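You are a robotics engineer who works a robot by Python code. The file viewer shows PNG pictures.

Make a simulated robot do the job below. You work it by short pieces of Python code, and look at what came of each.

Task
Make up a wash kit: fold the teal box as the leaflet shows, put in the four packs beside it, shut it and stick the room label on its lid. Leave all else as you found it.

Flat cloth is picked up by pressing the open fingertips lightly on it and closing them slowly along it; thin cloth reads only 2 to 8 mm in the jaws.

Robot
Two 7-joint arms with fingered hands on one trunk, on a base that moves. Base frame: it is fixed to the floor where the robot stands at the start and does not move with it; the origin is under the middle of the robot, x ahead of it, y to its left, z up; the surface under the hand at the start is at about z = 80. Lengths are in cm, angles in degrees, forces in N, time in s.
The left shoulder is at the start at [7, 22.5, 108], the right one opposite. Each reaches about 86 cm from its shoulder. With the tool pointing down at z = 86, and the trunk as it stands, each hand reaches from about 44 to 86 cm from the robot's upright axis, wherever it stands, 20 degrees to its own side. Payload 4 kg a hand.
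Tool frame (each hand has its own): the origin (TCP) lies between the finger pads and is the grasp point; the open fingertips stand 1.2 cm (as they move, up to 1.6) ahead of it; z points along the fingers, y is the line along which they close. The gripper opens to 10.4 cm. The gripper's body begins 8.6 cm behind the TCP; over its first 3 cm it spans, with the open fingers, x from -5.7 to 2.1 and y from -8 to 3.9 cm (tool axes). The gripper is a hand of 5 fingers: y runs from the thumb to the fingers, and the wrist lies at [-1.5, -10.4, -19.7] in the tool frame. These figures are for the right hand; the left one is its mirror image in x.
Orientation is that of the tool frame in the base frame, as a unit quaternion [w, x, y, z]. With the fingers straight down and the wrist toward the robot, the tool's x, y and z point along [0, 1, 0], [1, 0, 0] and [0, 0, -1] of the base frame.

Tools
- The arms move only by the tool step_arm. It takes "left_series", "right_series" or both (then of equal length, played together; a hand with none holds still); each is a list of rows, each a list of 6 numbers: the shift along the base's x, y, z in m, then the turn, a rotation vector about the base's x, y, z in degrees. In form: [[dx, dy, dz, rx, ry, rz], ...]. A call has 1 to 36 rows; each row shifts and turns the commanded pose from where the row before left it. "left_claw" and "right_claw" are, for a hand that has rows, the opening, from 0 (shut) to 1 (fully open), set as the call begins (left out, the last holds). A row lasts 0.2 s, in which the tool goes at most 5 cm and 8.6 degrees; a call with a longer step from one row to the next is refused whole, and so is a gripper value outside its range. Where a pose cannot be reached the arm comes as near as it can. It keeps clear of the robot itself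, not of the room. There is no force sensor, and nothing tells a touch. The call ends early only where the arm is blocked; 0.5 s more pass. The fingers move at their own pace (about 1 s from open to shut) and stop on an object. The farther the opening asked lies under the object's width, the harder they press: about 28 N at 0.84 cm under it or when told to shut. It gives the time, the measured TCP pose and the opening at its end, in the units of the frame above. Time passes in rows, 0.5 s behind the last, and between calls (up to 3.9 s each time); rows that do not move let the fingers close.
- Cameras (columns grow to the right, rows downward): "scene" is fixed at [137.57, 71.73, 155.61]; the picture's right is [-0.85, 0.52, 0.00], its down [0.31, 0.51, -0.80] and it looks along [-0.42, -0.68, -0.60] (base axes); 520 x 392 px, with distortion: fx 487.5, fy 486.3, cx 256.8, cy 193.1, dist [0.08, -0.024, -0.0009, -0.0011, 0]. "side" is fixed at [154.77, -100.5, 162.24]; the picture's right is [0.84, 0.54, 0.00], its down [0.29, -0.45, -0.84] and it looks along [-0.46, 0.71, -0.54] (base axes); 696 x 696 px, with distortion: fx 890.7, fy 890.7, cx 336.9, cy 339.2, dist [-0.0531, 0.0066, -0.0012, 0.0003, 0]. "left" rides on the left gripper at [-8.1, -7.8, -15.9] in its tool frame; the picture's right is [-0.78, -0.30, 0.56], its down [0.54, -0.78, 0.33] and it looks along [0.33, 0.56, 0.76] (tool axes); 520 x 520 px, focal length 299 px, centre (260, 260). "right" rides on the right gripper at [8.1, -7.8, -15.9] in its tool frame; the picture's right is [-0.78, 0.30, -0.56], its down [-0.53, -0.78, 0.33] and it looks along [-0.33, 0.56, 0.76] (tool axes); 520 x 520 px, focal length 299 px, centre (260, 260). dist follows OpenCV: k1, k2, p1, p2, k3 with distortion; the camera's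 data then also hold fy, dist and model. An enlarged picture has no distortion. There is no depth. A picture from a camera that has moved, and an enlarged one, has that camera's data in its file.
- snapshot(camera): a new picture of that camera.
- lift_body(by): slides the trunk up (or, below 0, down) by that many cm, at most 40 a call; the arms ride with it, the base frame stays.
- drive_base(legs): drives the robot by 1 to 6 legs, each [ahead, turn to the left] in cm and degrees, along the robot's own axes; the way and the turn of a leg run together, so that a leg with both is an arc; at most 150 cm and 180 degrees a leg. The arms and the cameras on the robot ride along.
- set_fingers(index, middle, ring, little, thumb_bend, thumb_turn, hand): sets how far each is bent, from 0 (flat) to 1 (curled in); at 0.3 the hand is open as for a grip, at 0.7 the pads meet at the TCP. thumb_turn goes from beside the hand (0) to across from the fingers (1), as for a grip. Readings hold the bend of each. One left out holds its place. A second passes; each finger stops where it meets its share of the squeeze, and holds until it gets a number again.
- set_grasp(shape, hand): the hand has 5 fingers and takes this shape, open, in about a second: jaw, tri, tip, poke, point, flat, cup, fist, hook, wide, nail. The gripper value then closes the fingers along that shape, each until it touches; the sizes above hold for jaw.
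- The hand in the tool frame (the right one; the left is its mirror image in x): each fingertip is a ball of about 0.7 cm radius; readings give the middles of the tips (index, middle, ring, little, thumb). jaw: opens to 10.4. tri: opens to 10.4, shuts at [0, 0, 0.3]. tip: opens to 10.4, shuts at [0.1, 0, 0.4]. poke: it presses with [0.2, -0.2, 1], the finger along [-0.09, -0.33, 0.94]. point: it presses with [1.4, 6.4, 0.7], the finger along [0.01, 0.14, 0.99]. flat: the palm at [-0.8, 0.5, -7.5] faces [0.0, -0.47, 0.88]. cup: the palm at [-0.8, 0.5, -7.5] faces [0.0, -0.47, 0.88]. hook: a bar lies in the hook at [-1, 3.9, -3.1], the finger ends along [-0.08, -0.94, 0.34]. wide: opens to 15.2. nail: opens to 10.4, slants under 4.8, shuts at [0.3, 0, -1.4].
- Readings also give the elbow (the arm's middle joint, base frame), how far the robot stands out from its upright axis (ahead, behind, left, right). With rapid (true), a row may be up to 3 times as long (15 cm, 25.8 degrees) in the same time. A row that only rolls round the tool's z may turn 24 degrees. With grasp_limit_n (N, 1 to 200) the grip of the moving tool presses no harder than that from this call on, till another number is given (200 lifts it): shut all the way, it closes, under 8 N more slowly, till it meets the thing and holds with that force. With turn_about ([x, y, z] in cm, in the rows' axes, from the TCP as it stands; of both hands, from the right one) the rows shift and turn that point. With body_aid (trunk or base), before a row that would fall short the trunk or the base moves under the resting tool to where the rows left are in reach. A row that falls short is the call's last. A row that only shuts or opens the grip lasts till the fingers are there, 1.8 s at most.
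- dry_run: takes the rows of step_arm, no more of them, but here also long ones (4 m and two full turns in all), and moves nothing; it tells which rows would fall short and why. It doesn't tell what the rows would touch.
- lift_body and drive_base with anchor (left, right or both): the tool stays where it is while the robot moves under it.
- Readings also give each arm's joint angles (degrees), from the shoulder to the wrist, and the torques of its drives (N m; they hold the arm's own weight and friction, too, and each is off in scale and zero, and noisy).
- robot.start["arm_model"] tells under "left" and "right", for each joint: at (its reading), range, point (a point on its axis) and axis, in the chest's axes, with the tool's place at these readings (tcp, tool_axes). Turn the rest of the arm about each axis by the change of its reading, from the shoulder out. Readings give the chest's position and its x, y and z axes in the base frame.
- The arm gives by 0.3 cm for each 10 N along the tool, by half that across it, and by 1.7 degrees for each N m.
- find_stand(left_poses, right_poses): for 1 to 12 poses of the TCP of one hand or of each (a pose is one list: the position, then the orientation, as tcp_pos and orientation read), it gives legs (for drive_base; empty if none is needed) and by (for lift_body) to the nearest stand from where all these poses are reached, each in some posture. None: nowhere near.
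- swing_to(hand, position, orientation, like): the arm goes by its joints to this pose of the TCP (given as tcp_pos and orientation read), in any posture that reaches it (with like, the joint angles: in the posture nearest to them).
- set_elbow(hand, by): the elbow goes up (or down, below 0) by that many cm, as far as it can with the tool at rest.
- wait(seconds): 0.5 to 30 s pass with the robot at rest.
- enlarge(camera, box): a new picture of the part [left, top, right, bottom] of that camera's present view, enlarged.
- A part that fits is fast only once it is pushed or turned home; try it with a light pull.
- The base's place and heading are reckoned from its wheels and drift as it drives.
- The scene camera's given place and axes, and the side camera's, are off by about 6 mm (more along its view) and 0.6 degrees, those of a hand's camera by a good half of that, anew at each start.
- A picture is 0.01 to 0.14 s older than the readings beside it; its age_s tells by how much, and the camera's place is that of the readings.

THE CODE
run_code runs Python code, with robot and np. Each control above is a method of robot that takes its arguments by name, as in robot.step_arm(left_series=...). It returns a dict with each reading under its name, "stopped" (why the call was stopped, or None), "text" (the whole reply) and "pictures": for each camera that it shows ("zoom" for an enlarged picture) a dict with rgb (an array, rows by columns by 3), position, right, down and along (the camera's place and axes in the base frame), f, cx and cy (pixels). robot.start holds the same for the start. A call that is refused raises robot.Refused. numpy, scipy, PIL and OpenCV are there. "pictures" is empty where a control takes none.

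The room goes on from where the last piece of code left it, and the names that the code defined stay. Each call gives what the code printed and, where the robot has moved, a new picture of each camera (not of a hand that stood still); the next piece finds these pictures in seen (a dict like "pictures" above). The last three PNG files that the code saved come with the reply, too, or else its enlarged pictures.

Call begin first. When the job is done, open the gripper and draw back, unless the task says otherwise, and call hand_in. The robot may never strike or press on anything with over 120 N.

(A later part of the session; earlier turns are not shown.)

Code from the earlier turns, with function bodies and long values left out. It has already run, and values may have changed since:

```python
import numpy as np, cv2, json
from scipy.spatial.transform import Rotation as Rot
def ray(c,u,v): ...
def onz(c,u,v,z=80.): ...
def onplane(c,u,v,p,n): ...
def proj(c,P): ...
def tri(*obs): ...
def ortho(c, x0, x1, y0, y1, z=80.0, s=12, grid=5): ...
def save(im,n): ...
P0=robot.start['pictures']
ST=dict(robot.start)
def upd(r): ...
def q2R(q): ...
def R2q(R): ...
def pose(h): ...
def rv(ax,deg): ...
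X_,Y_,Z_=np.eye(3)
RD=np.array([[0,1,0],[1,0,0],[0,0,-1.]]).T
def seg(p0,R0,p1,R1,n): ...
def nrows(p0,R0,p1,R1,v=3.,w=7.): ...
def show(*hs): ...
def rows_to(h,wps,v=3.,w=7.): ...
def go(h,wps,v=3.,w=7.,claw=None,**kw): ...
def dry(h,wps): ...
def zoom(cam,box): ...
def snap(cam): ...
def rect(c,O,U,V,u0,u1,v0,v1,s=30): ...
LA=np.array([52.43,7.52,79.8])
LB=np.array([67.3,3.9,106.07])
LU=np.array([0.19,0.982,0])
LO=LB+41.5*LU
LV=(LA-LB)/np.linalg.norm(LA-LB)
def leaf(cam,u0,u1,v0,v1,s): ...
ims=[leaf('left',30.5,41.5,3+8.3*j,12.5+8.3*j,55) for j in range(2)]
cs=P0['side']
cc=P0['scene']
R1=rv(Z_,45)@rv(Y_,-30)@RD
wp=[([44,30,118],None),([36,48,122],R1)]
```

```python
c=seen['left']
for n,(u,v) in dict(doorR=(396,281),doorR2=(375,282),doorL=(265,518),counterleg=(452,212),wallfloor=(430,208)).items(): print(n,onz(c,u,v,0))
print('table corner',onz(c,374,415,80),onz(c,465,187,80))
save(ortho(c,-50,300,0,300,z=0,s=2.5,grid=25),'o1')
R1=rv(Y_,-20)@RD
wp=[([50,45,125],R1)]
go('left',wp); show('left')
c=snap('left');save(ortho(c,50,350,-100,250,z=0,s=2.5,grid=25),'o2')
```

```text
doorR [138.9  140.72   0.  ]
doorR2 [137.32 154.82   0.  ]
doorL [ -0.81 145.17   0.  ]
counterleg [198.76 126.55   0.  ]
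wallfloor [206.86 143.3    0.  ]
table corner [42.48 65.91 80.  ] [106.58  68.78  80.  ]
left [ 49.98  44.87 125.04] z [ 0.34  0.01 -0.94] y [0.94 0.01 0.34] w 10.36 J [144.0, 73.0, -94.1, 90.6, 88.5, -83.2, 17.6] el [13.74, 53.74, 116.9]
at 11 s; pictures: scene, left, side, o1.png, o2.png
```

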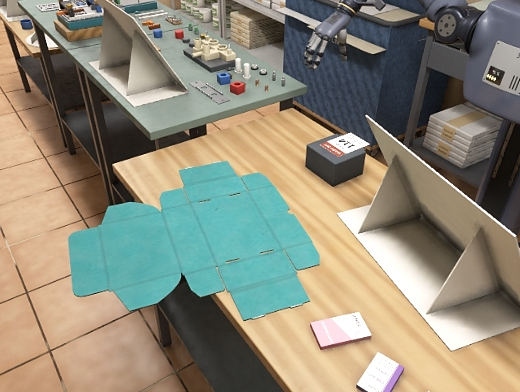

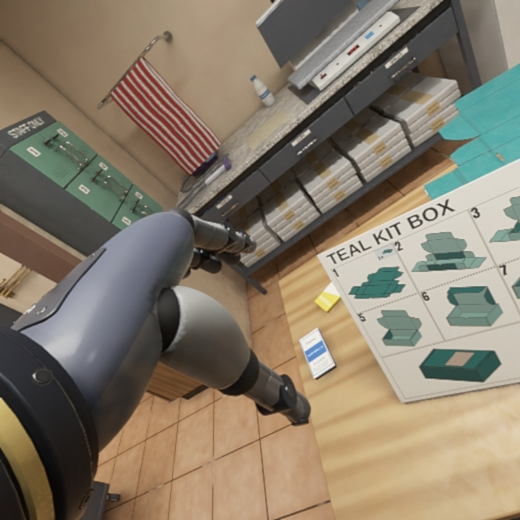

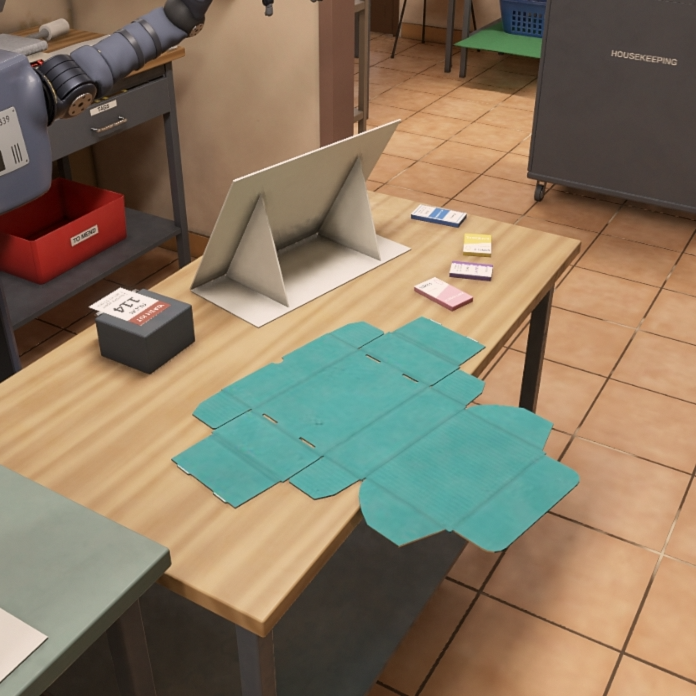

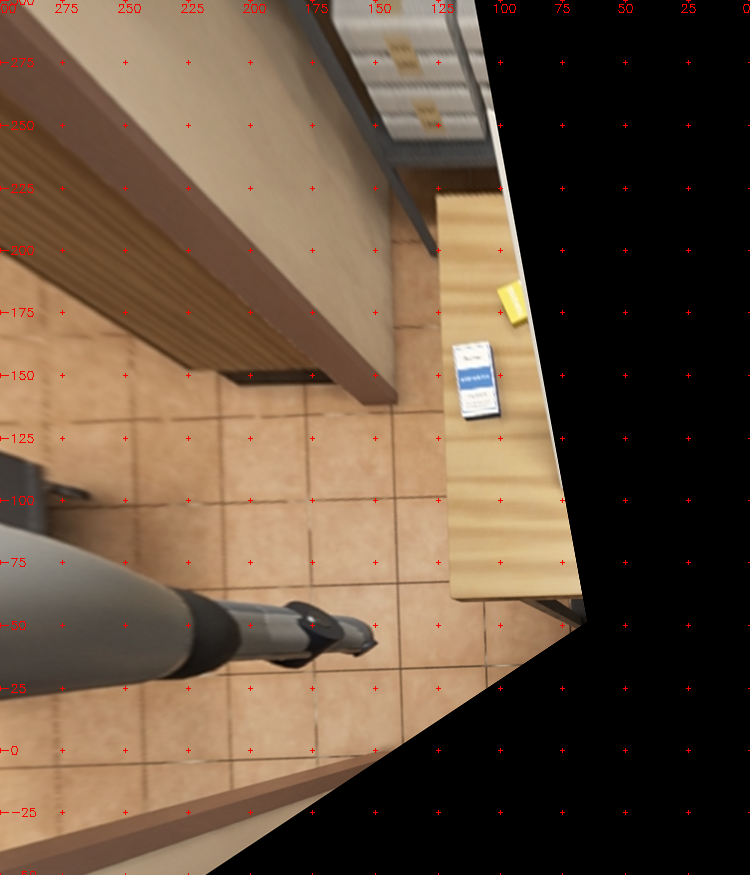

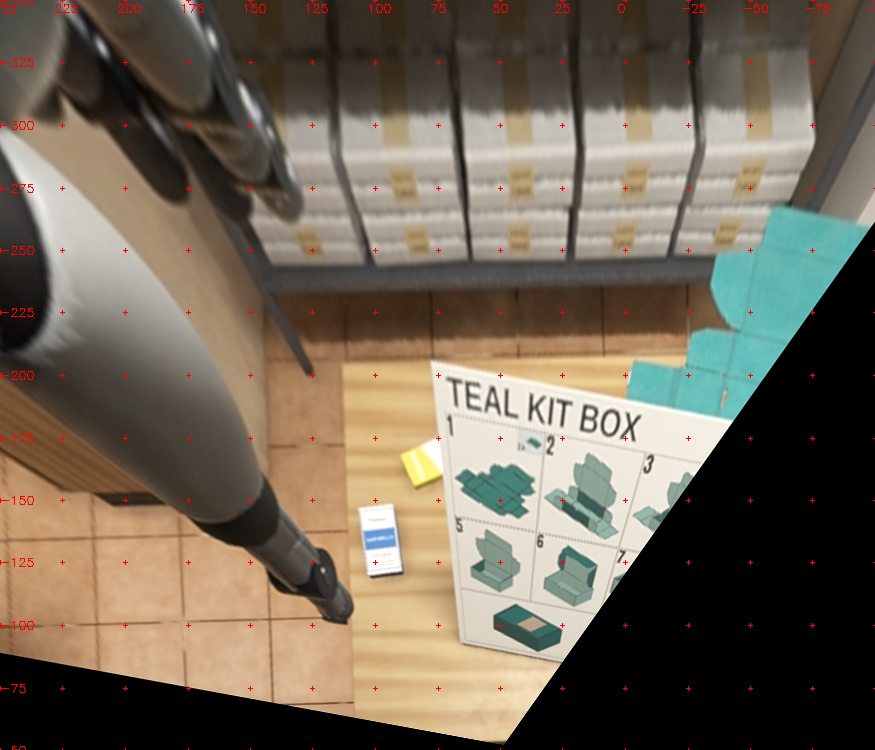

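```python
R1=rv(Y_,40)@RD
wp=[([38,35,122],RD),([30,30,115],R1)]
dry('left',wp); go('left',wp); show('left')
c=snap('left');save(ortho(c,-60,80,-70,70,z=15,s=5,grid=10),'o2')
print(ST['stands out'])
```

```text
every row is in reach
left fingertips at the last pose, as now bent (base frame): [[34.3, 29.4, 111.2], [34.3, 31.1, 111.1], [34.6, 32.8, 111.3], [35.6, 34.3, 113.0], [25.4, 30.1, 118.8]]
left [ 29.89  30.08 115.41] z [-0.65  0.   -0.76] y [ 0.76 -0.   -0.65] w 10.36 J [158.6, 61.4, -118.1, 107.0, 132.2, -115.4, 47.1] el [14.24, 50.66, 123.71]
[51.8, 27.0, 58.2, 59.9]
at 14 s; pictures: scene, left, side, o2.png
```

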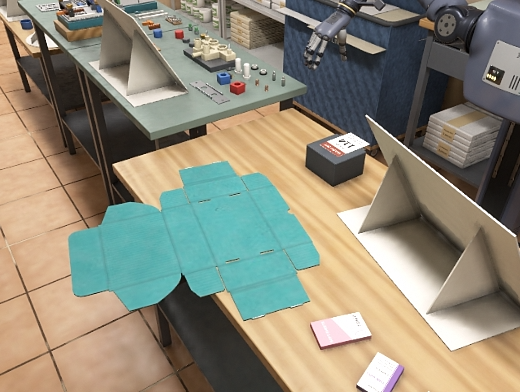

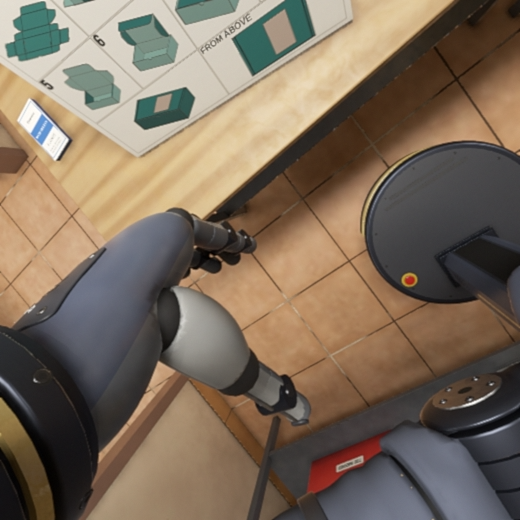

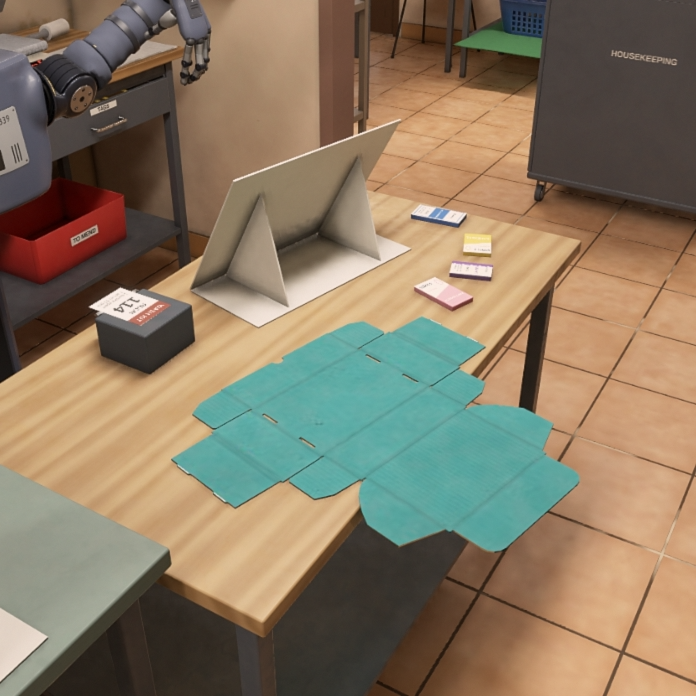

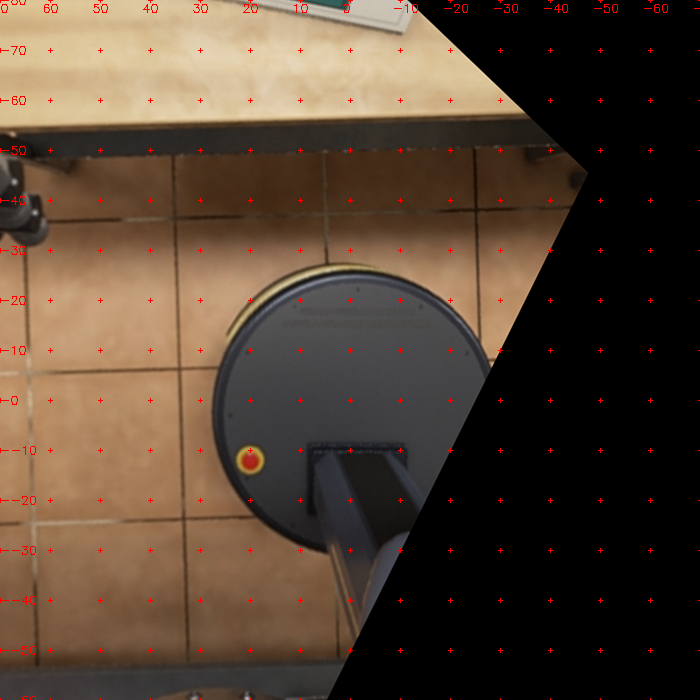

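```python
go('left',[([40,35,118],RD)])
go('right',[([60,-32,110],RD)]); show()
FT={}
upd(robot.set_fingers(hand='right',thumb_turn=0.0,thumb_bend=0.0))
for b in np.arange(0,1.01,0.1):
    r=upd(robot.set_fingers(hand='right',index=float(b),middle=float(b),ring=float(b),little=float(b)))
    FT[round(b,1)]=np.array(r['right_fingertips']); print(round(b,1),r['right_bend'],r['right_fingertips'])
upd(robot.set_fingers(hand='right',index=0.,middle=0.,ring=0.,little=0.))
TH={}
for t in (0,0.25,0.5,0.75,1.0):
    for b in (0,0.15,0.3,0.5,0.7,0.85,1.0):
        r=upd(robot.set_fingers(hand='right',thumb_turn=float(t),thumb_bend=float(b)))
        TH[(t,b)]=r['right_fingertips'][4]; print(t,b,r['right_bend'][4:],r['right_fingertips'][4])
```

```text
left [ 39.98  35.03 117.9 ] z [ 0.01 -0.   -1.  ] y [ 1.   -0.    0.01] w 10.36 J [152.1, 73.5, -101.0, 110.6, 101.2, -99.3, 37.4] el [12.66, 53.86, 117.62]
right [ 59.76 -32.11 110.1 ] z [ 0.  0. -1.] y [1. 0. 0.] w 10.38 J [-27.2, 137.8, 33.0, 87.9, 115.1, -54.3, 27.7] el [20.24, -44.09, 129.61]
0.0 [0.12, 0.05, 0.0, 0.15, 0.05, 0.29] [[1.07, 8.43, -1.22], [-1.11, 10.05, -1.48], [-3.32, 9.74, -2.43], [-5.06, 6.62, -2.66], [9.19, -6.23, -5.23]]
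0.1 [0.09, 0.1, 0.1, 0.08, 0.02, 0.07] [[1.02, 8.61, -1.37], [-1.09, 9.31, -0.85], [-3.05, 8.62, -1.34], [-5.01, 7.08, -2.98], [10.57, -4.74, -8.61]]
0.2 [0.19, 0.2, 0.2, 0.19, 0.0, 0.05] [[0.83, 7.31, -0.46], [-1.1, 7.64, 0.0], [-2.95, 7.32, -0.54], [-4.57, 6.52, -2.55], [10.74, -4.54, -8.93]]
0.3 [0.31, 0.3, 0.3, 0.31, 0.0, 0.05] [[0.62, 5.72, 0.34], [-1.13, 5.81, 0.48], [-2.72, 5.98, 0.05], [-4.36, 5.5, -1.76], [10.74, -4.54, -8.93]]
0.4 [0.3, 0.4, 0.39, 0.4, 0.0, 0.05] [[0.56, 5.9, 0.24], [-1.19, 4.6, 0.49], [-2.71, 4.7, 0.02], [-4.29, 4.64, -1.51], [10.74, -4.54, -8.93]]
0.5 [0.47, 0.5, 0.49, 0.45, 0.0, 0.05] [[0.55, 3.61, 0.37], [-1.1, 3.29, 0.39], [-2.74, 3.43, 0.08], [-4.45, 4.22, -1.31], [10.74, -4.54, -8.93]]
0.6 [0.6, 0.6, 0.59, 0.56, 0.0, 0.05] [[0.57, 2.01, 0.47], [-1.14, 2.07, 0.44], [-2.66, 2.07, 0.13], [-4.24, 2.56, -1.08], [10.74, -4.54, -8.93]]
0.7 [0.7, 0.7, 0.7, 0.68, 0.0, 0.05] [[0.61, 0.68, 0.37], [-1.11, 0.74, 0.45], [-2.71, 0.75, 0.1], [-4.11, 1.24, -1.27], [10.74, -4.54, -8.93]]
0.8 [0.78, 0.79, 0.78, 0.75, 0.0, 0.05] [[0.55, -0.87, -1.02], [-0.98, -0.88, -1.47], [-2.49, -0.95, -1.56], [-4.13, -0.21, -1.89], [10.74, -4.54, -8.93]]
0.9 [0.86, 0.89, 0.89, 0.85, 0.0, 0.05] [[0.47, -1.67, -3.05], [-0.86, -1.41, -3.82], [-2.41, -1.75, -4.08], [-3.36, -1.42, -3.68], [10.74, -4.54, -8.93]]
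1.0 [0.94, 1.0, 0.99, 0.93, 0.0, 0.05] [[0.6, -1.29, -4.79], [-0.96, -0.81, -5.73], [-2.44, -1.01, -6.28], [-2.97, -1.53, -5.44], [10.69, -4.69, -9.02]]
0 0 [0.0, 0.05] [10.69, -4.69, -9.02]
0 0.15 [0.15, 0.07] [10.78, -3.9, -8.61]
0 0.3 [0.29, 0.01] [10.72, -2.83, -7.92]
0 0.5 [0.4, 0.11] [10.26, -0.83, -7.21]
0 0.7 [0.33, 0.1] [9.37, 1.42, -6.41]
0 0.85 [0.87, 0.21] [7.61, 2.9, -5.41]
0 1.0 [1.0, 0.02] [4.01, 4.34, -5.21]
0.25 0 [0.13, 0.25] [9.62, -4.83, -5.07]
0.25 0.15 [0.0, 0.27] [9.58, -5.57, -5.39]
0.25 0.3 [0.03, 0.24] [9.53, -4.38, -4.79]
0.25 0.5 [0.46, 0.24] [8.97, -2.23, -4.08]
0.25 0.7 [0.73, 0.25] [8.08, 0.26, -3.29]
0.25 0.85 [0.85, 0.25] [6.04, 2.54, -3.58]
0.25 1.0 [1.0, 0.16] [3.6, 3.89, -4.49]
0.5 0 [0.27, 0.31] [9.01, -5.54, -4.13]
0.5 0.15 [0.23, 0.52] [7.16, -6.7, -2.63]
0.5 0.3 [0.3, 0.49] [7.19, -5.58, -2.08]
0.5 0.5 [0.32, 0.54] [7.04, -4.6, -1.69]
0.5 0.7 [0.73, 0.46] [6.13, -1.22, -1.09]
0.5 0.85 [0.97, 0.25] [5.15, 1.92, -2.31]
0.5 1.0 [1.0, 0.3] [3.5, 3.75, -3.81]
0.75 0 [0.18, 0.33] [8.12, -5.77, -3.19]
0.75 0.15 [0.33, 0.68] [4.48, -6.77, -0.94]
0.75 0.3 [0.31, 0.74] [3.79, -6.05, -0.39]
0.75 0.5 [0.32, 0.84] [3.65, -4.92, -0.04]
0.75 0.7 [0.77, 0.67] [3.16, -1.6, 0.24]
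0.75 0.85 [0.92, 0.54] [3.09, 1.3, -1.0]
0.75 1.0 [1.0, 0.23] [3.11, 3.72, -3.86]
1.0 0 [0.25, 0.31] [8.46, -5.38, -3.47]
1.0 0.15 [0.29, 0.79] [2.8, -6.95, -0.46]
1.0 0.3 [0.32, 1.0] [-0.04, -5.95, 0.11]
1.0 0.5 [0.32, 1.0] [-0.23, -4.81, 0.39]
1.0 0.7 [0.32, 1.0] [-0.04, -1.43, 0.48]
1.0 0.85 [0.08, 0.98] [0.04, -0.11, 0.23]
1.0 1.0 [0.98, 0.79] [0.99, 3.2, -2.07]
at 73 s; pictures: scene, right, left, side
```

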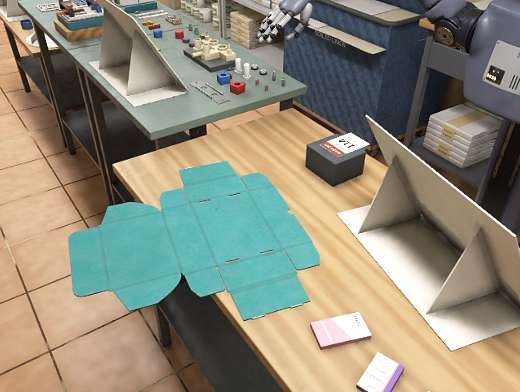

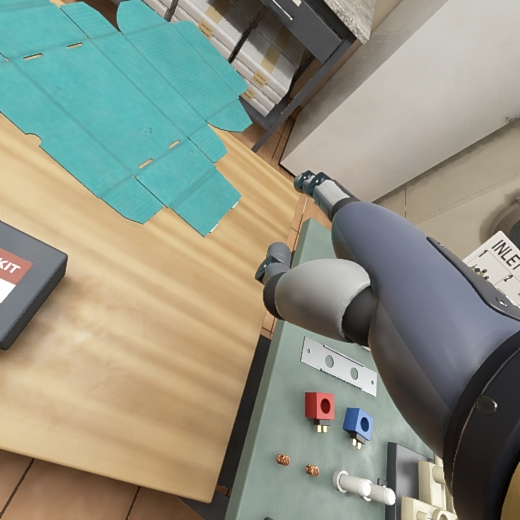

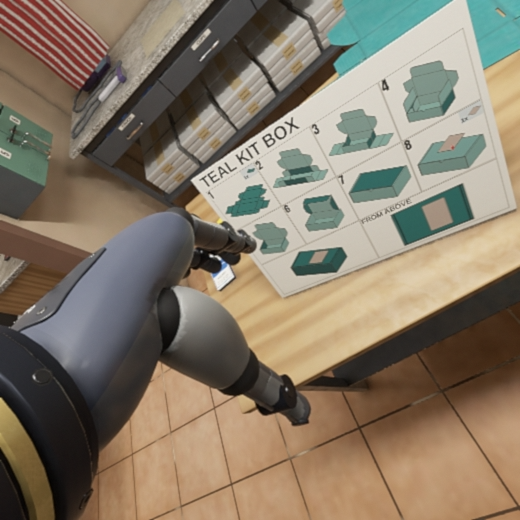

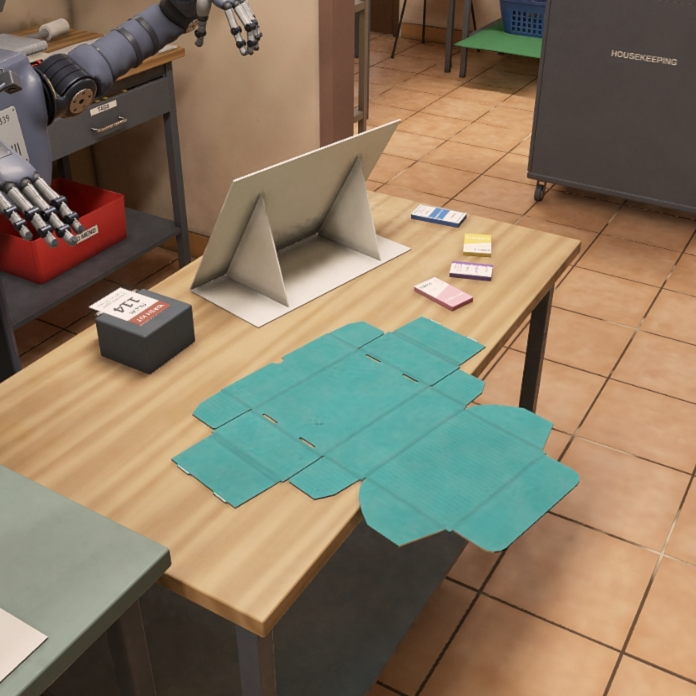

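```python
def zoomat(cam,P,half):
    c=P0[cam] if cam in('side','scene') else snap(cam)
    uv=proj(c,P)[0]; d=(np.array(P)-c['position'])@c['along']; h=half*c['f']/d
    H,W=c['rgb'].shape[:2]; hx=h; hy=h*H/W
    u=np.clip(uv[0],hx,W-hx-1) if 2*hx<W else W/2; v=np.clip(uv[1],hy,H-hy-1) if 2*hy<H else H/2
    return zoom(cam,[max(0,u-hx),max(0,v-hy),min(W,u+hx),min(H,v+hy)])
def tips(h):
    p,R=pose(h); return p+np.array(ST[h+'_fingertips'])@R.T
def mark(c,Ps,col=(255,0,0),sz=8,im=None):
    im=np.ascontiguousarray(c['rgb']).copy() if im is None else im
    for u,v in proj(c,Ps):
        if abs(u)<5000 and abs(v)<5000: cv2.drawMarker(im,(int(round(u)),int(round(v))),col,cv2.MARKER_CROSS,sz,1)
    return im
upd(robot.set_grasp(hand='right',shape='jaw'))
Rr=rv(Z_,30)@RD
wp=[([68,-26,98],Rr)]
dry('right',wp); go('right',wp); show('right')
def hold(h,claw,n=1,**kw): return upd(robot.step_arm(**{h+'_series':[[0]*6]*n,h+'_claw':claw},**kw))
ims=[]
for sh,cl in [('jaw',None),('jaw',0.0),('nail',0.3),('nail',0.0),('flat',None),('poke',None),('point',None),('wide',None)]:
    upd(robot.set_grasp(hand='right',shape=sh))
    if cl is not None: hold('right',cl)
    else: upd(robot.wait(seconds=0.5))
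    print(sh,cl,ST['right_fingertips'])
    c=zoomat('side',pose('right')[0]+[0,0,5],13); im=mark(c,tips('right')); cv2.putText(im,sh+str(cl),(10,30),0,1,(255,255,0),2)
    ims.append(im)
save(np.vstack([np.hstack(ims[0:2]),np.hstack(ims[2:4])]),'h1');save(np.vstack([np.hstack(ims[4:6]),np.hstack(ims[6:8])]),'h2')
```

```text
every row is in reach
right fingertips at the last pose, as now bent (base frame): [[72.8, -22.6, 97.7], [73.9, -24.0, 97.6], [74.7, -25.4, 98.0], [75.3, -26.8, 99.9], [63.1, -28.7, 97.8]]
right [ 68.17 -25.74  98.01] z [-0. -0. -1.] y [ 0.87  0.5  -0.  ] w 10.28 J [-58.8, 141.6, 50.9, 69.7, 126.6, -46.4, -12.3] el [30.7, -42.07, 120.97]
jaw None [[0.56, 5.7, 0.27], [-1.12, 5.88, 0.34], [-2.76, 5.95, 0.02], [-4.3, 5.68, -1.83], [0.06, -5.88, 0.16]]
jaw 0.0 [[0.64, 4.85, 0.57], [-1.11, 0.32, 0.31], [-2.8, 0.75, -0.01], [-4.3, 1.03, -1.16], [0.16, -0.43, 0.25]]
nail 0.3 [[0.19, 2.27, -1.39], [-0.88, -0.47, -4.73], [-2.54, -0.72, -5.56], [-3.61, -0.86, -6.22], [0.1, -2.39, -1.5]]
nail 0.0 [[0.11, 2.73, -1.4], [-0.88, -0.47, -4.73], [-2.54, -0.72, -5.56], [-3.63, -0.72, -6.24], [0.22, -2.49, -1.49]]
flat None [[1.25, 9.58, -2.47], [-1.05, 10.62, -1.93], [-3.18, 9.74, -2.39], [-5.5, 7.49, -3.57], [4.11, 5.61, -4.6]]
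poke None [[0.25, -0.04, 0.23], [-0.89, -0.37, -4.7], [-2.6, -0.66, -5.49], [-3.69, -0.94, -6.16], [0.55, -0.32, -4.14]]
point None [[1.33, 6.26, 0.01], [-1.02, -0.67, -5.69], [-2.54, -0.96, -6.27], [-3.72, -1.02, -6.68], [1.78, 3.1, -2.63]]
wide None [[0.63, 8.18, -1.59], [-1.11, 8.26, -1.35], [-2.82, 8.46, -1.68], [-4.61, 7.88, -3.81], [0.0, -8.34, -1.39]]
at 100 s; pictures: scene, right, side, h1.png, h2.png
```

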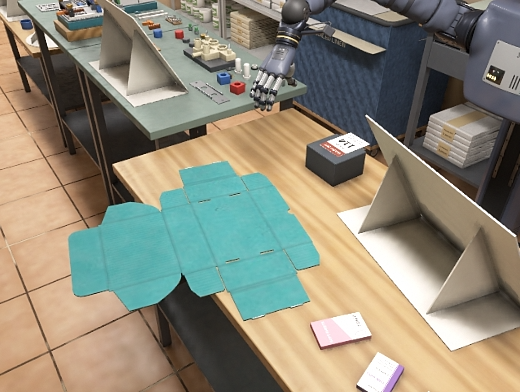

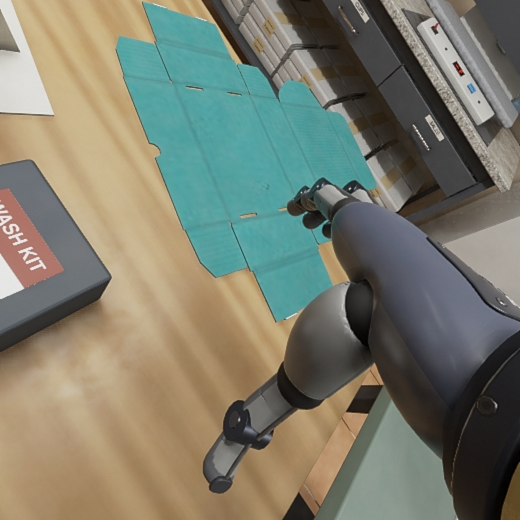

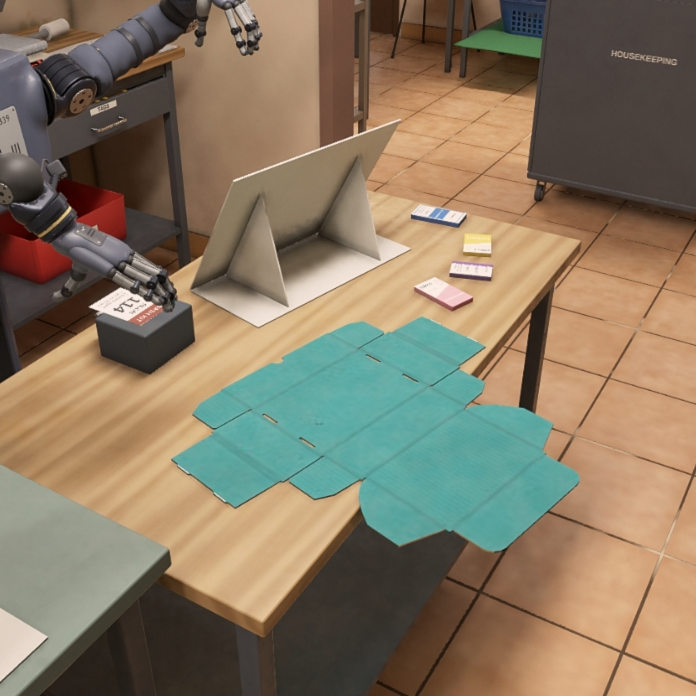

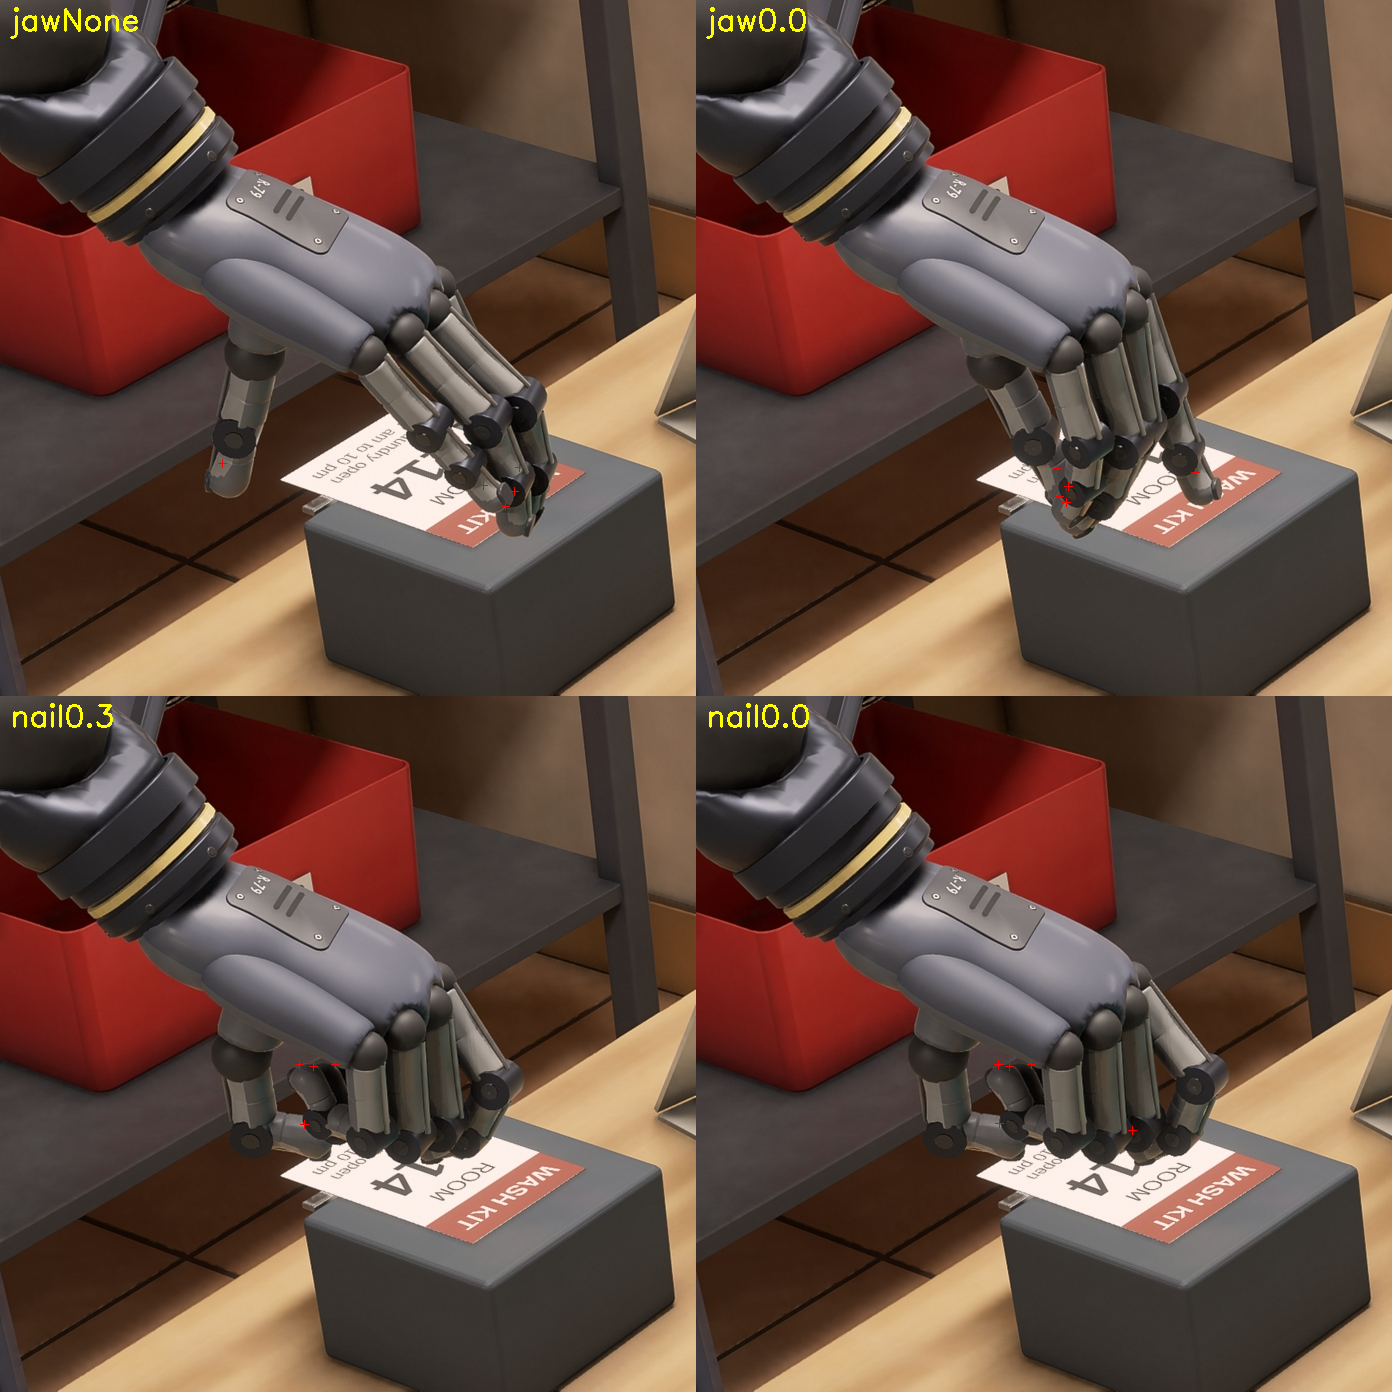

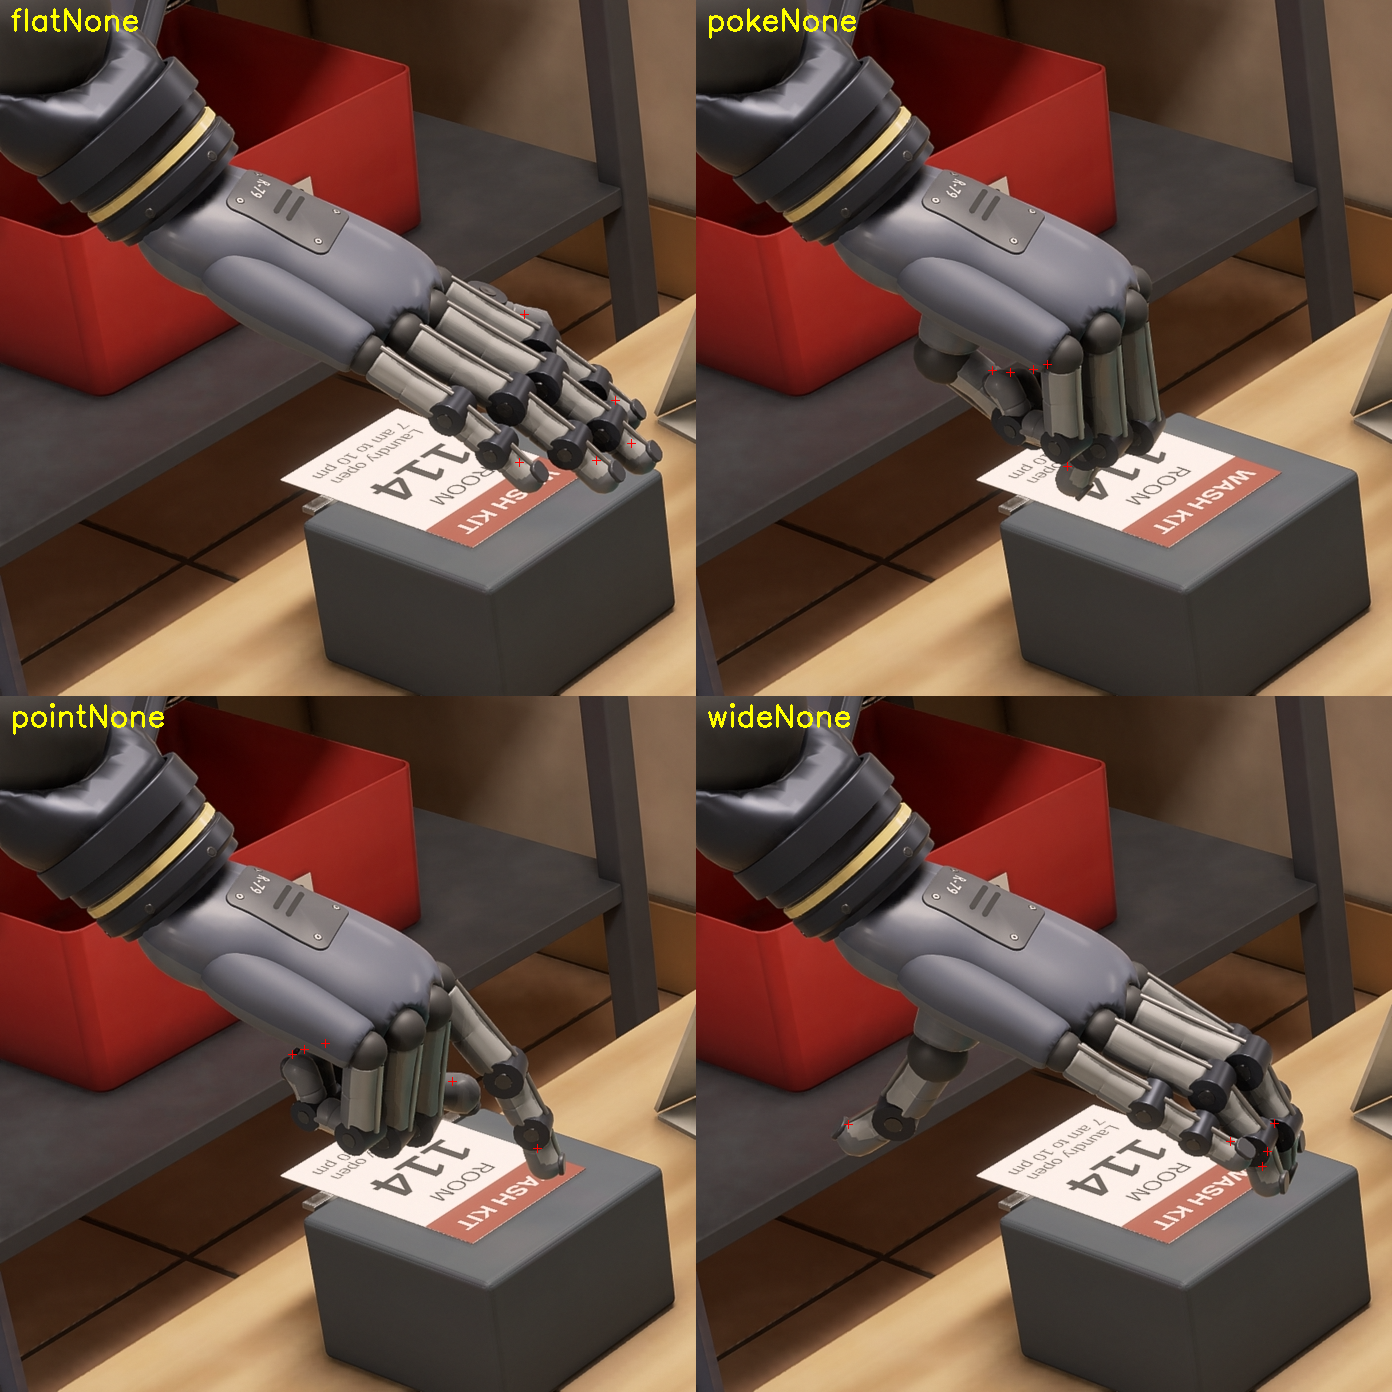

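```python
for h in ('right','left'):
  for sh,seq in [('jaw',[0.0,1.0,0.5,0.0]),('nail',[0.45,0.3,0.15,0.0]),('tip',[0.0])]:
    r=upd(robot.set_grasp(hand=h,shape=sh))
    for cl in seq:
        t0=ST['time_s']; r=hold(h,cl); a=ST[h+'_fingertips'];w=ST[h+'_grip_width'];t1=ST['time_s']
        r=upd(robot.wait(seconds=1.5)); b=ST[h+'_fingertips']
        print(h,sh,cl,round(t1-t0,1),w,a[0],a[1],a[4],'|',ST[h+'_grip_width'],b[0],b[4])
print(r['text'])
```

```text
right jaw 0.0 4.3 0.0 [0.61, 0.42, 0.36] [-1.16, 0.12, 0.37] [-0.04, -0.38, 0.18] | 0.0 [0.74, 0.47, 0.38] [-0.04, 0.26, 0.03]
right jaw 1.0 5.1 9.78 [0.62, 5.9, 0.29] [-1.08, 5.9, 0.39] [0.02, -5.91, 0.13] | 9.78 [0.62, 5.9, 0.29] [0.02, -5.91, 0.13]
right jaw 0.5 1.5 5.08 [0.58, 3.21, 0.33] [-1.11, 3.33, 0.39] [0.05, -3.29, 0.28] | 5.14 [0.58, 3.21, 0.33] [0.05, -3.29, 0.28]
right jaw 0.0 2.3 0.0 [0.58, 0.43, 0.37] [-0.96, 0.33, 0.38] [-0.06, -0.65, 0.29] | 0.0 [0.72, 0.27, 0.42] [-0.14, 0.17, 0.03]
right nail 0.45 1.7 4.48 [0.15, 2.82, -1.31] [-0.93, -0.37, -4.86] [0.08, -3.0, -1.43] | 4.67 [0.01, 3.15, -1.43] [0.1, -3.15, -1.57]
right nail 0.3 1.3 2.94 [0.23, 2.09, -1.46] [-1.0, -0.47, -4.78] [0.25, -2.29, -1.49] | 3.11 [0.18, 2.35, -1.43] [0.2, -2.36, -1.53]
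right nail 0.15 1.4 1.44 [0.3, 1.41, -1.39] [-0.83, -0.42, -4.72] [0.19, -1.48, -1.51] | 1.57 [0.29, 1.51, -1.27] [0.21, -1.55, -1.46]
right nail 0.0 1.2 0.01 [0.34, 0.49, -1.28] [-0.83, -0.42, -4.72] [0.25, -0.8, -1.44] | 0.01 [0.58, 0.34, -1.46] [0.18, -0.63, -1.51]
right tip 0.0 4.0 0.02 [0.11, 0.0, 0.37] [-0.79, -0.35, -4.69] [0.12, -1.25, 0.33] | 0.02 [0.35, -0.17, 0.27] [-0.67, -0.44, 0.1]
left jaw 0.0 4.1 0.0 [-0.53, 0.29, 0.42] [1.11, 0.31, 0.44] [0.0, -0.61, 0.28] | 0.0 [-0.58, 0.42, 0.49] [0.17, 0.24, -0.03]
left jaw 1.0 5.6 9.81 [-0.56, 5.87, 0.41] [1.11, 5.89, 0.39] [0.01, -5.99, 0.1] | 9.81 [-0.56, 5.87, 0.41] [0.01, -5.99, 0.1]
left jaw 0.5 1.7 5.18 [-0.56, 3.3, 0.47] [1.12, 3.28, 0.41] [0.02, -3.24, 0.27] | 5.18 [-0.56, 3.3, 0.47] [-0.03, -3.36, 0.28]
left jaw 0.0 2.3 0.01 [-0.57, 0.46, 0.43] [1.05, 0.36, 0.34] [-0.05, -0.48, 0.27] | 0.01 [-0.59, -0.1, 0.32] [0.33, 0.48, -0.05]
left nail 0.45 2.1 4.51 [-0.15, 3.07, -1.38] [0.84, -0.36, -4.78] [-0.17, -3.11, -1.42] | 4.51 [-0.15, 3.07, -1.38] [-0.17, -3.11, -1.42]
left nail 0.3 1.3 3.01 [-0.2, 2.14, -1.38] [0.84, -0.36, -4.78] [-0.16, -2.29, -1.53] | 3.03 [-0.19, 2.2, -1.38] [-0.16, -2.29, -1.53]
left nail 0.15 1.5 1.47 [-0.28, 1.46, -1.38] [0.84, -0.36, -4.78] [-0.21, -1.51, -1.49] | 1.52 [-0.33, 1.49, -1.38] [-0.15, -1.67, -1.54]
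left nail 0.0 1.3 0.0 [-0.4, 0.42, -1.33] [0.84, -0.36, -4.78] [-0.24, -0.72, -1.52] | 0.0 [-0.39, 0.28, -1.47] [-0.24, -0.72, -1.52]
left tip 0.0 4.1 0.01 [-0.26, 0.39, 0.36] [0.91, -0.24, -4.83] [-0.01, -0.79, 0.48] | 0.01 [-0.2, 0.12, 0.32] [0.38, -0.44, 0.19]
time_s: 179.4
left_tcp_pos: [40.09, 34.98, 117.82]
left_orientation: [0.003, 0.708, 0.706, 0.002]
left_grip_width: 0.01
left_shape: tip
left_bend: [0.71, 1.0, 1.0, 1.0, 0.72, 1.0]
left_fingertips: [[-0.2, 0.12, 0.32], [0.83, -0.18, -5.89], [2.46, -0.41, -6.52], [3.65, -0.6, -6.93], [0.38, -0.44, 0.19]]
left_joint angles: [152.1, 73.5, -101.0, 110.6, 101.2, -99.3, 37.4]
left_joint torques: [5.8, -12.18, 4.06, -3.91, -0.28, 0.56, -0.06]
left_elbow: [12.66, 53.86, 117.62]
right_tcp_pos: [68.22, -25.76, 97.97]
right_orientation: [-0.001, 0.5, 0.866, -0.001]
right_grip_width: 0.02
right_shape: tip
right_bend: [0.79, 0.98, 1.0, 1.0, 0.87, 1.0]
right_fingertips: [[0.68, -2.34, -0.99], [-0.9, 0.04, -5.44], [-2.5, -0.44, -6.61], [-3.69, -0.44, -7.13], [-0.35, 1.4, -0.72]]
right_joint angles: [-58.7, 141.6, 50.9, 69.8, 126.5, -46.3, -12.2]
right_joint torques: [12.52, 4.97, 6.11, -2.8, 0.16, 0.53, 0.05]
right_elbow: [30.7, -42.07, 120.97]
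trunk travel left (down, up): [-57.5, 36.5]
robot x, y, heading: [-0.01, -0.16, -0.1]
stands out: [73.5, 27.0, 60.5, 49.5]
chest position: [-0.02, 0.03, 107.95]
chest axes: [[1.0, 0.0, -0.0002], [0.0, 1.0, -0.0001], [0.0002, 0.0001, 1.0]]
at 179 s; pictures: scene, right, left, side
```

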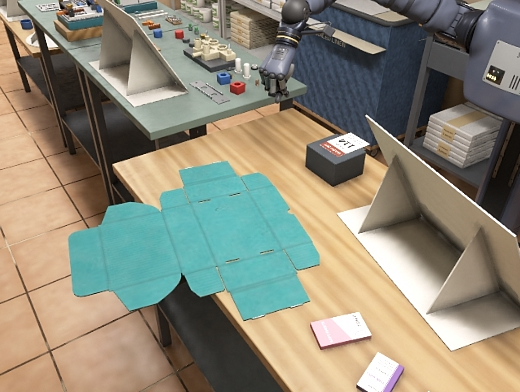

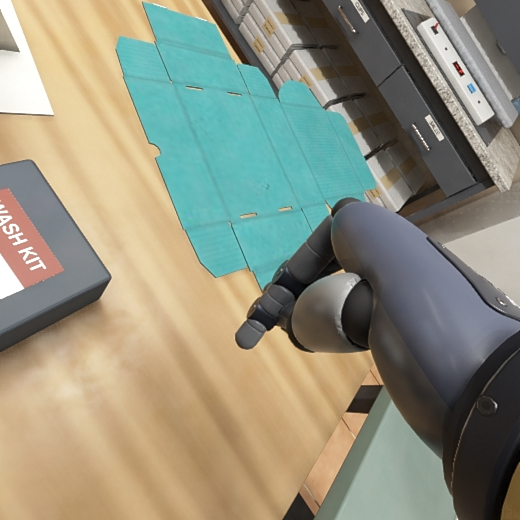

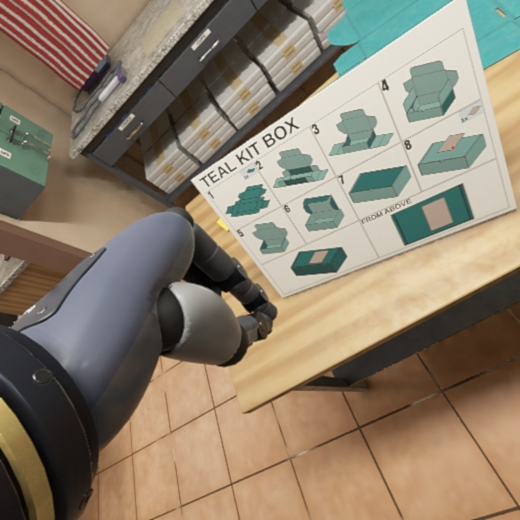

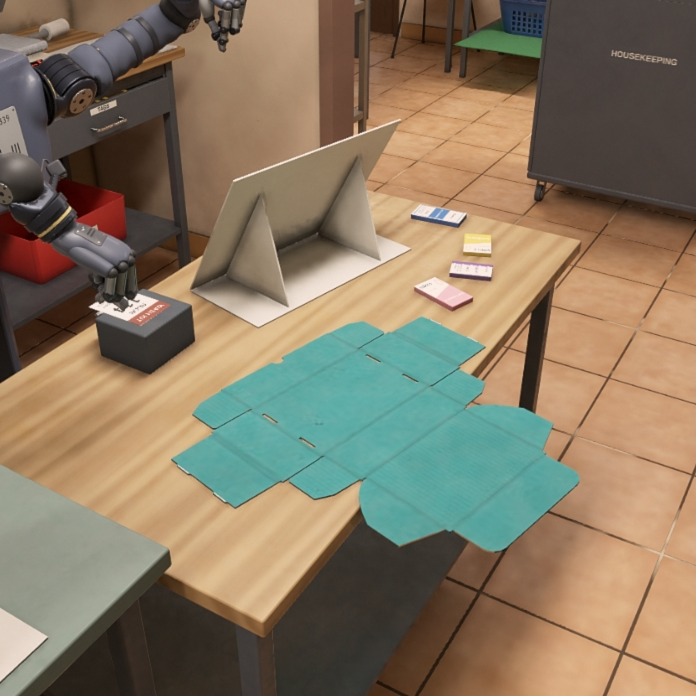

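```python
from scipy.optimize import least_squares
AM=robot.start['arm_model']
def rod(a,t):
    K=np.array([[0,-a[2],a[1]],[a[2],0,-a[0]],[-a[1],a[0],0]]); return np.eye(3)+np.sin(t)*K+(1-np.cos(t))*K@K
for h in AM:
    AM[h]['A']=[np.array(a)/np.linalg.norm(a) for a in AM[h]['axis']]; AM[h]['P']=np.array(AM[h]['point']); AM[h]['lo'],AM[h]['hi']=np.array(AM[h]['range']).T
def fk0(h,q):
    m=AM[h];R=np.eye(3);t=np.zeros(3);pts=[]
    for i in range(7):
        pts.append(R@m['P'][i]+t)
        Ri=rod(m['A'][i],np.radians(q[i]-m['at'][i])); ti=m['P'][i]-Ri@m['P'][i]
        t=R@ti+t;R=R@Ri
    return R@np.array(m['tcp'])+t,R@np.array(m['tool_axes']).T,np.array(pts)
def chest(): return np.array(ST['chest position'],float),np.array(ST['chest axes'],float).T
def fk(h,q,ch=None):
    c,C=ch or chest(); p,R,pts=fk0(h,q); return c+C@p,C@R,c+pts@C.T
def ik(h,p,R,q0=None,ch=None,el=None,wel=0.02,wq=0.002,marg=3):
    m=AM[h]; q0=np.array(ST[h+'_joint angles'] if q0 is None else q0,float); lo=m['lo']+marg;hi=m['hi']-marg
    q0=np.clip(q0,lo+.1,hi-.1)
    def f(q):
        a,B,pts=fk(h,q,ch); e=[a-p,20*Rot.from_matrix(B@R.T).as_rotvec(),wq*(q-q0)]
        if el is not None: e.append(wel*(pts[3]-el))
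        return np.concatenate(e)
    s=least_squares(f,q0,bounds=(lo,hi),max_nfev=60)
    a,B,pts=fk(h,s.x,ch)
    return s.x,float(np.linalg.norm(a-p)+20*Rot.from_matrix(B@R.T).magnitude()),pts
for h in('left','right'):
    a,B,pts=fk(h,ST[h+'_joint angles']); print(h,a-pose(h)[0],np.degrees(Rot.from_matrix(B@pose(h)[1].T).magnitude()),pts[3],ST[h+'_elbow'])
    print(fk0(h,[0,0,0,0,0,0,0]))
for h,s in(('left',1),('right',-1)):
    upd(robot.set_grasp(hand=h,shape='jaw'))
    for q in ([0,5,0,110,0,0,0],[0,5,0,110,90,0,0],[0,5,0,110,-90,0,0]):
        print(h,q,fk0(h,q)[0],fk0(h,q)[1].T.ravel(),fk0(h,q)[2][3])
R1=rv(Z_,25)@rv(Y_,-35)@RD
go('left',[([52,45,122],R1)]);cA=snap('left');save(cA['rgb'],'a')
go('left',[([55,22,128],R1)]);cB=snap('left');show()
```

```text
left [-0.04  0.11  0.05] 0.14699494484135628 [ 12.57  53.63 117.72] [12.66, 53.86, 117.62]
(array([  3.46,  21.01, -86.04]), array([[-0. ,  0.8, -0.6],
       [ 1. ,  0. , -0. ],
       [ 0. , -0.6, -0.8]]), array([[  6.98,  15.51,   0.01],
       [  6.98,  22.51,   0.01],
       [  6.97,  22.51,  -9.89],
       [  8.98,  22.51, -33.  ],
       [  6.99,  22.51, -42.91],
       [  6.99,  22.52, -63.99],
       [  6.99,  22.52, -69.5 ]]))
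right [-0.03 -0.    0.02] 0.0973379027856802 [ 30.54 -41.73 120.81] [30.7, -42.07, 120.97]
(array([  3.47, -21.  , -86.02]), array([[-0. ,  0.8, -0.6],
       [ 1. , -0. , -0. ],
       [-0. , -0.6, -0.8]]), array([[  6.98, -15.49,   0.01],
       [  6.98, -22.49,   0.01],
       [  6.99, -22.5 ,  -9.89],
       [  8.99, -22.5 , -32.98],
       [  6.99, -22.5 , -42.89],
       [  6.99, -22.5 , -63.97],
       [  6.99, -22.5 , -69.48]]))
left [0, 5, 0, 110, 0, 0, 0] [ 60.71  22.77 -20.1 ] [-0.    1.    0.09  0.29 -0.08  0.95  0.96  0.03 -0.29] [  8.98  25.39 -32.87]
left [0, 5, 0, 110, 90, 0, 0] [ 58.99  20.33 -15.56] [ 0.34  0.08 -0.94  0.57  0.78  0.27  0.75 -0.62  0.22] [  8.98  25.39 -32.87]
left [0, 5, 0, 110, -90, 0, 0] [ 60.01  27.62 -17.75] [-0.34 -0.08  0.94  0.57 -0.81  0.14  0.75  0.58  0.32] [  8.98  25.39 -32.87]
right [0, 5, 0, 110, 0, 0, 0] [ 60.72 -22.75 -20.09] [ 0.    1.   -0.09  0.29  0.08  0.95  0.96 -0.03 -0.29] [  8.99 -25.37 -32.86]
right [0, 5, 0, 110, 90, 0, 0] [ 59.   -20.32 -15.55] [-0.34  0.08  0.94  0.57 -0.78  0.27  0.75  0.62  0.22] [  8.99 -25.37 -32.86]
right [0, 5, 0, 110, -90, 0, 0] [ 60.03 -27.6  -17.75] [ 0.34 -0.08 -0.94  0.57  0.81  0.14  0.75 -0.58  0.32] [  8.99 -25.37 -32.86]
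left [ 55.22  21.94 128.18] z [ 0.52  0.24 -0.82] y [0.74 0.35 0.57] w 9.67 J [144.8, 38.5, -101.9, 102.8, 64.3, -94.3, 77.5] el [22.89, 41.32, 129.93]
right [ 68.3  -25.87  97.98] z [-0. -0. -1.] y [ 0.87  0.5  -0.  ] w 9.89 J [-58.8, 141.6, 50.9, 69.7, 126.5, -46.3, -12.3] el [30.7, -42.07, 120.97]
at 186 s; pictures: scene, right, left, side, a.png
```

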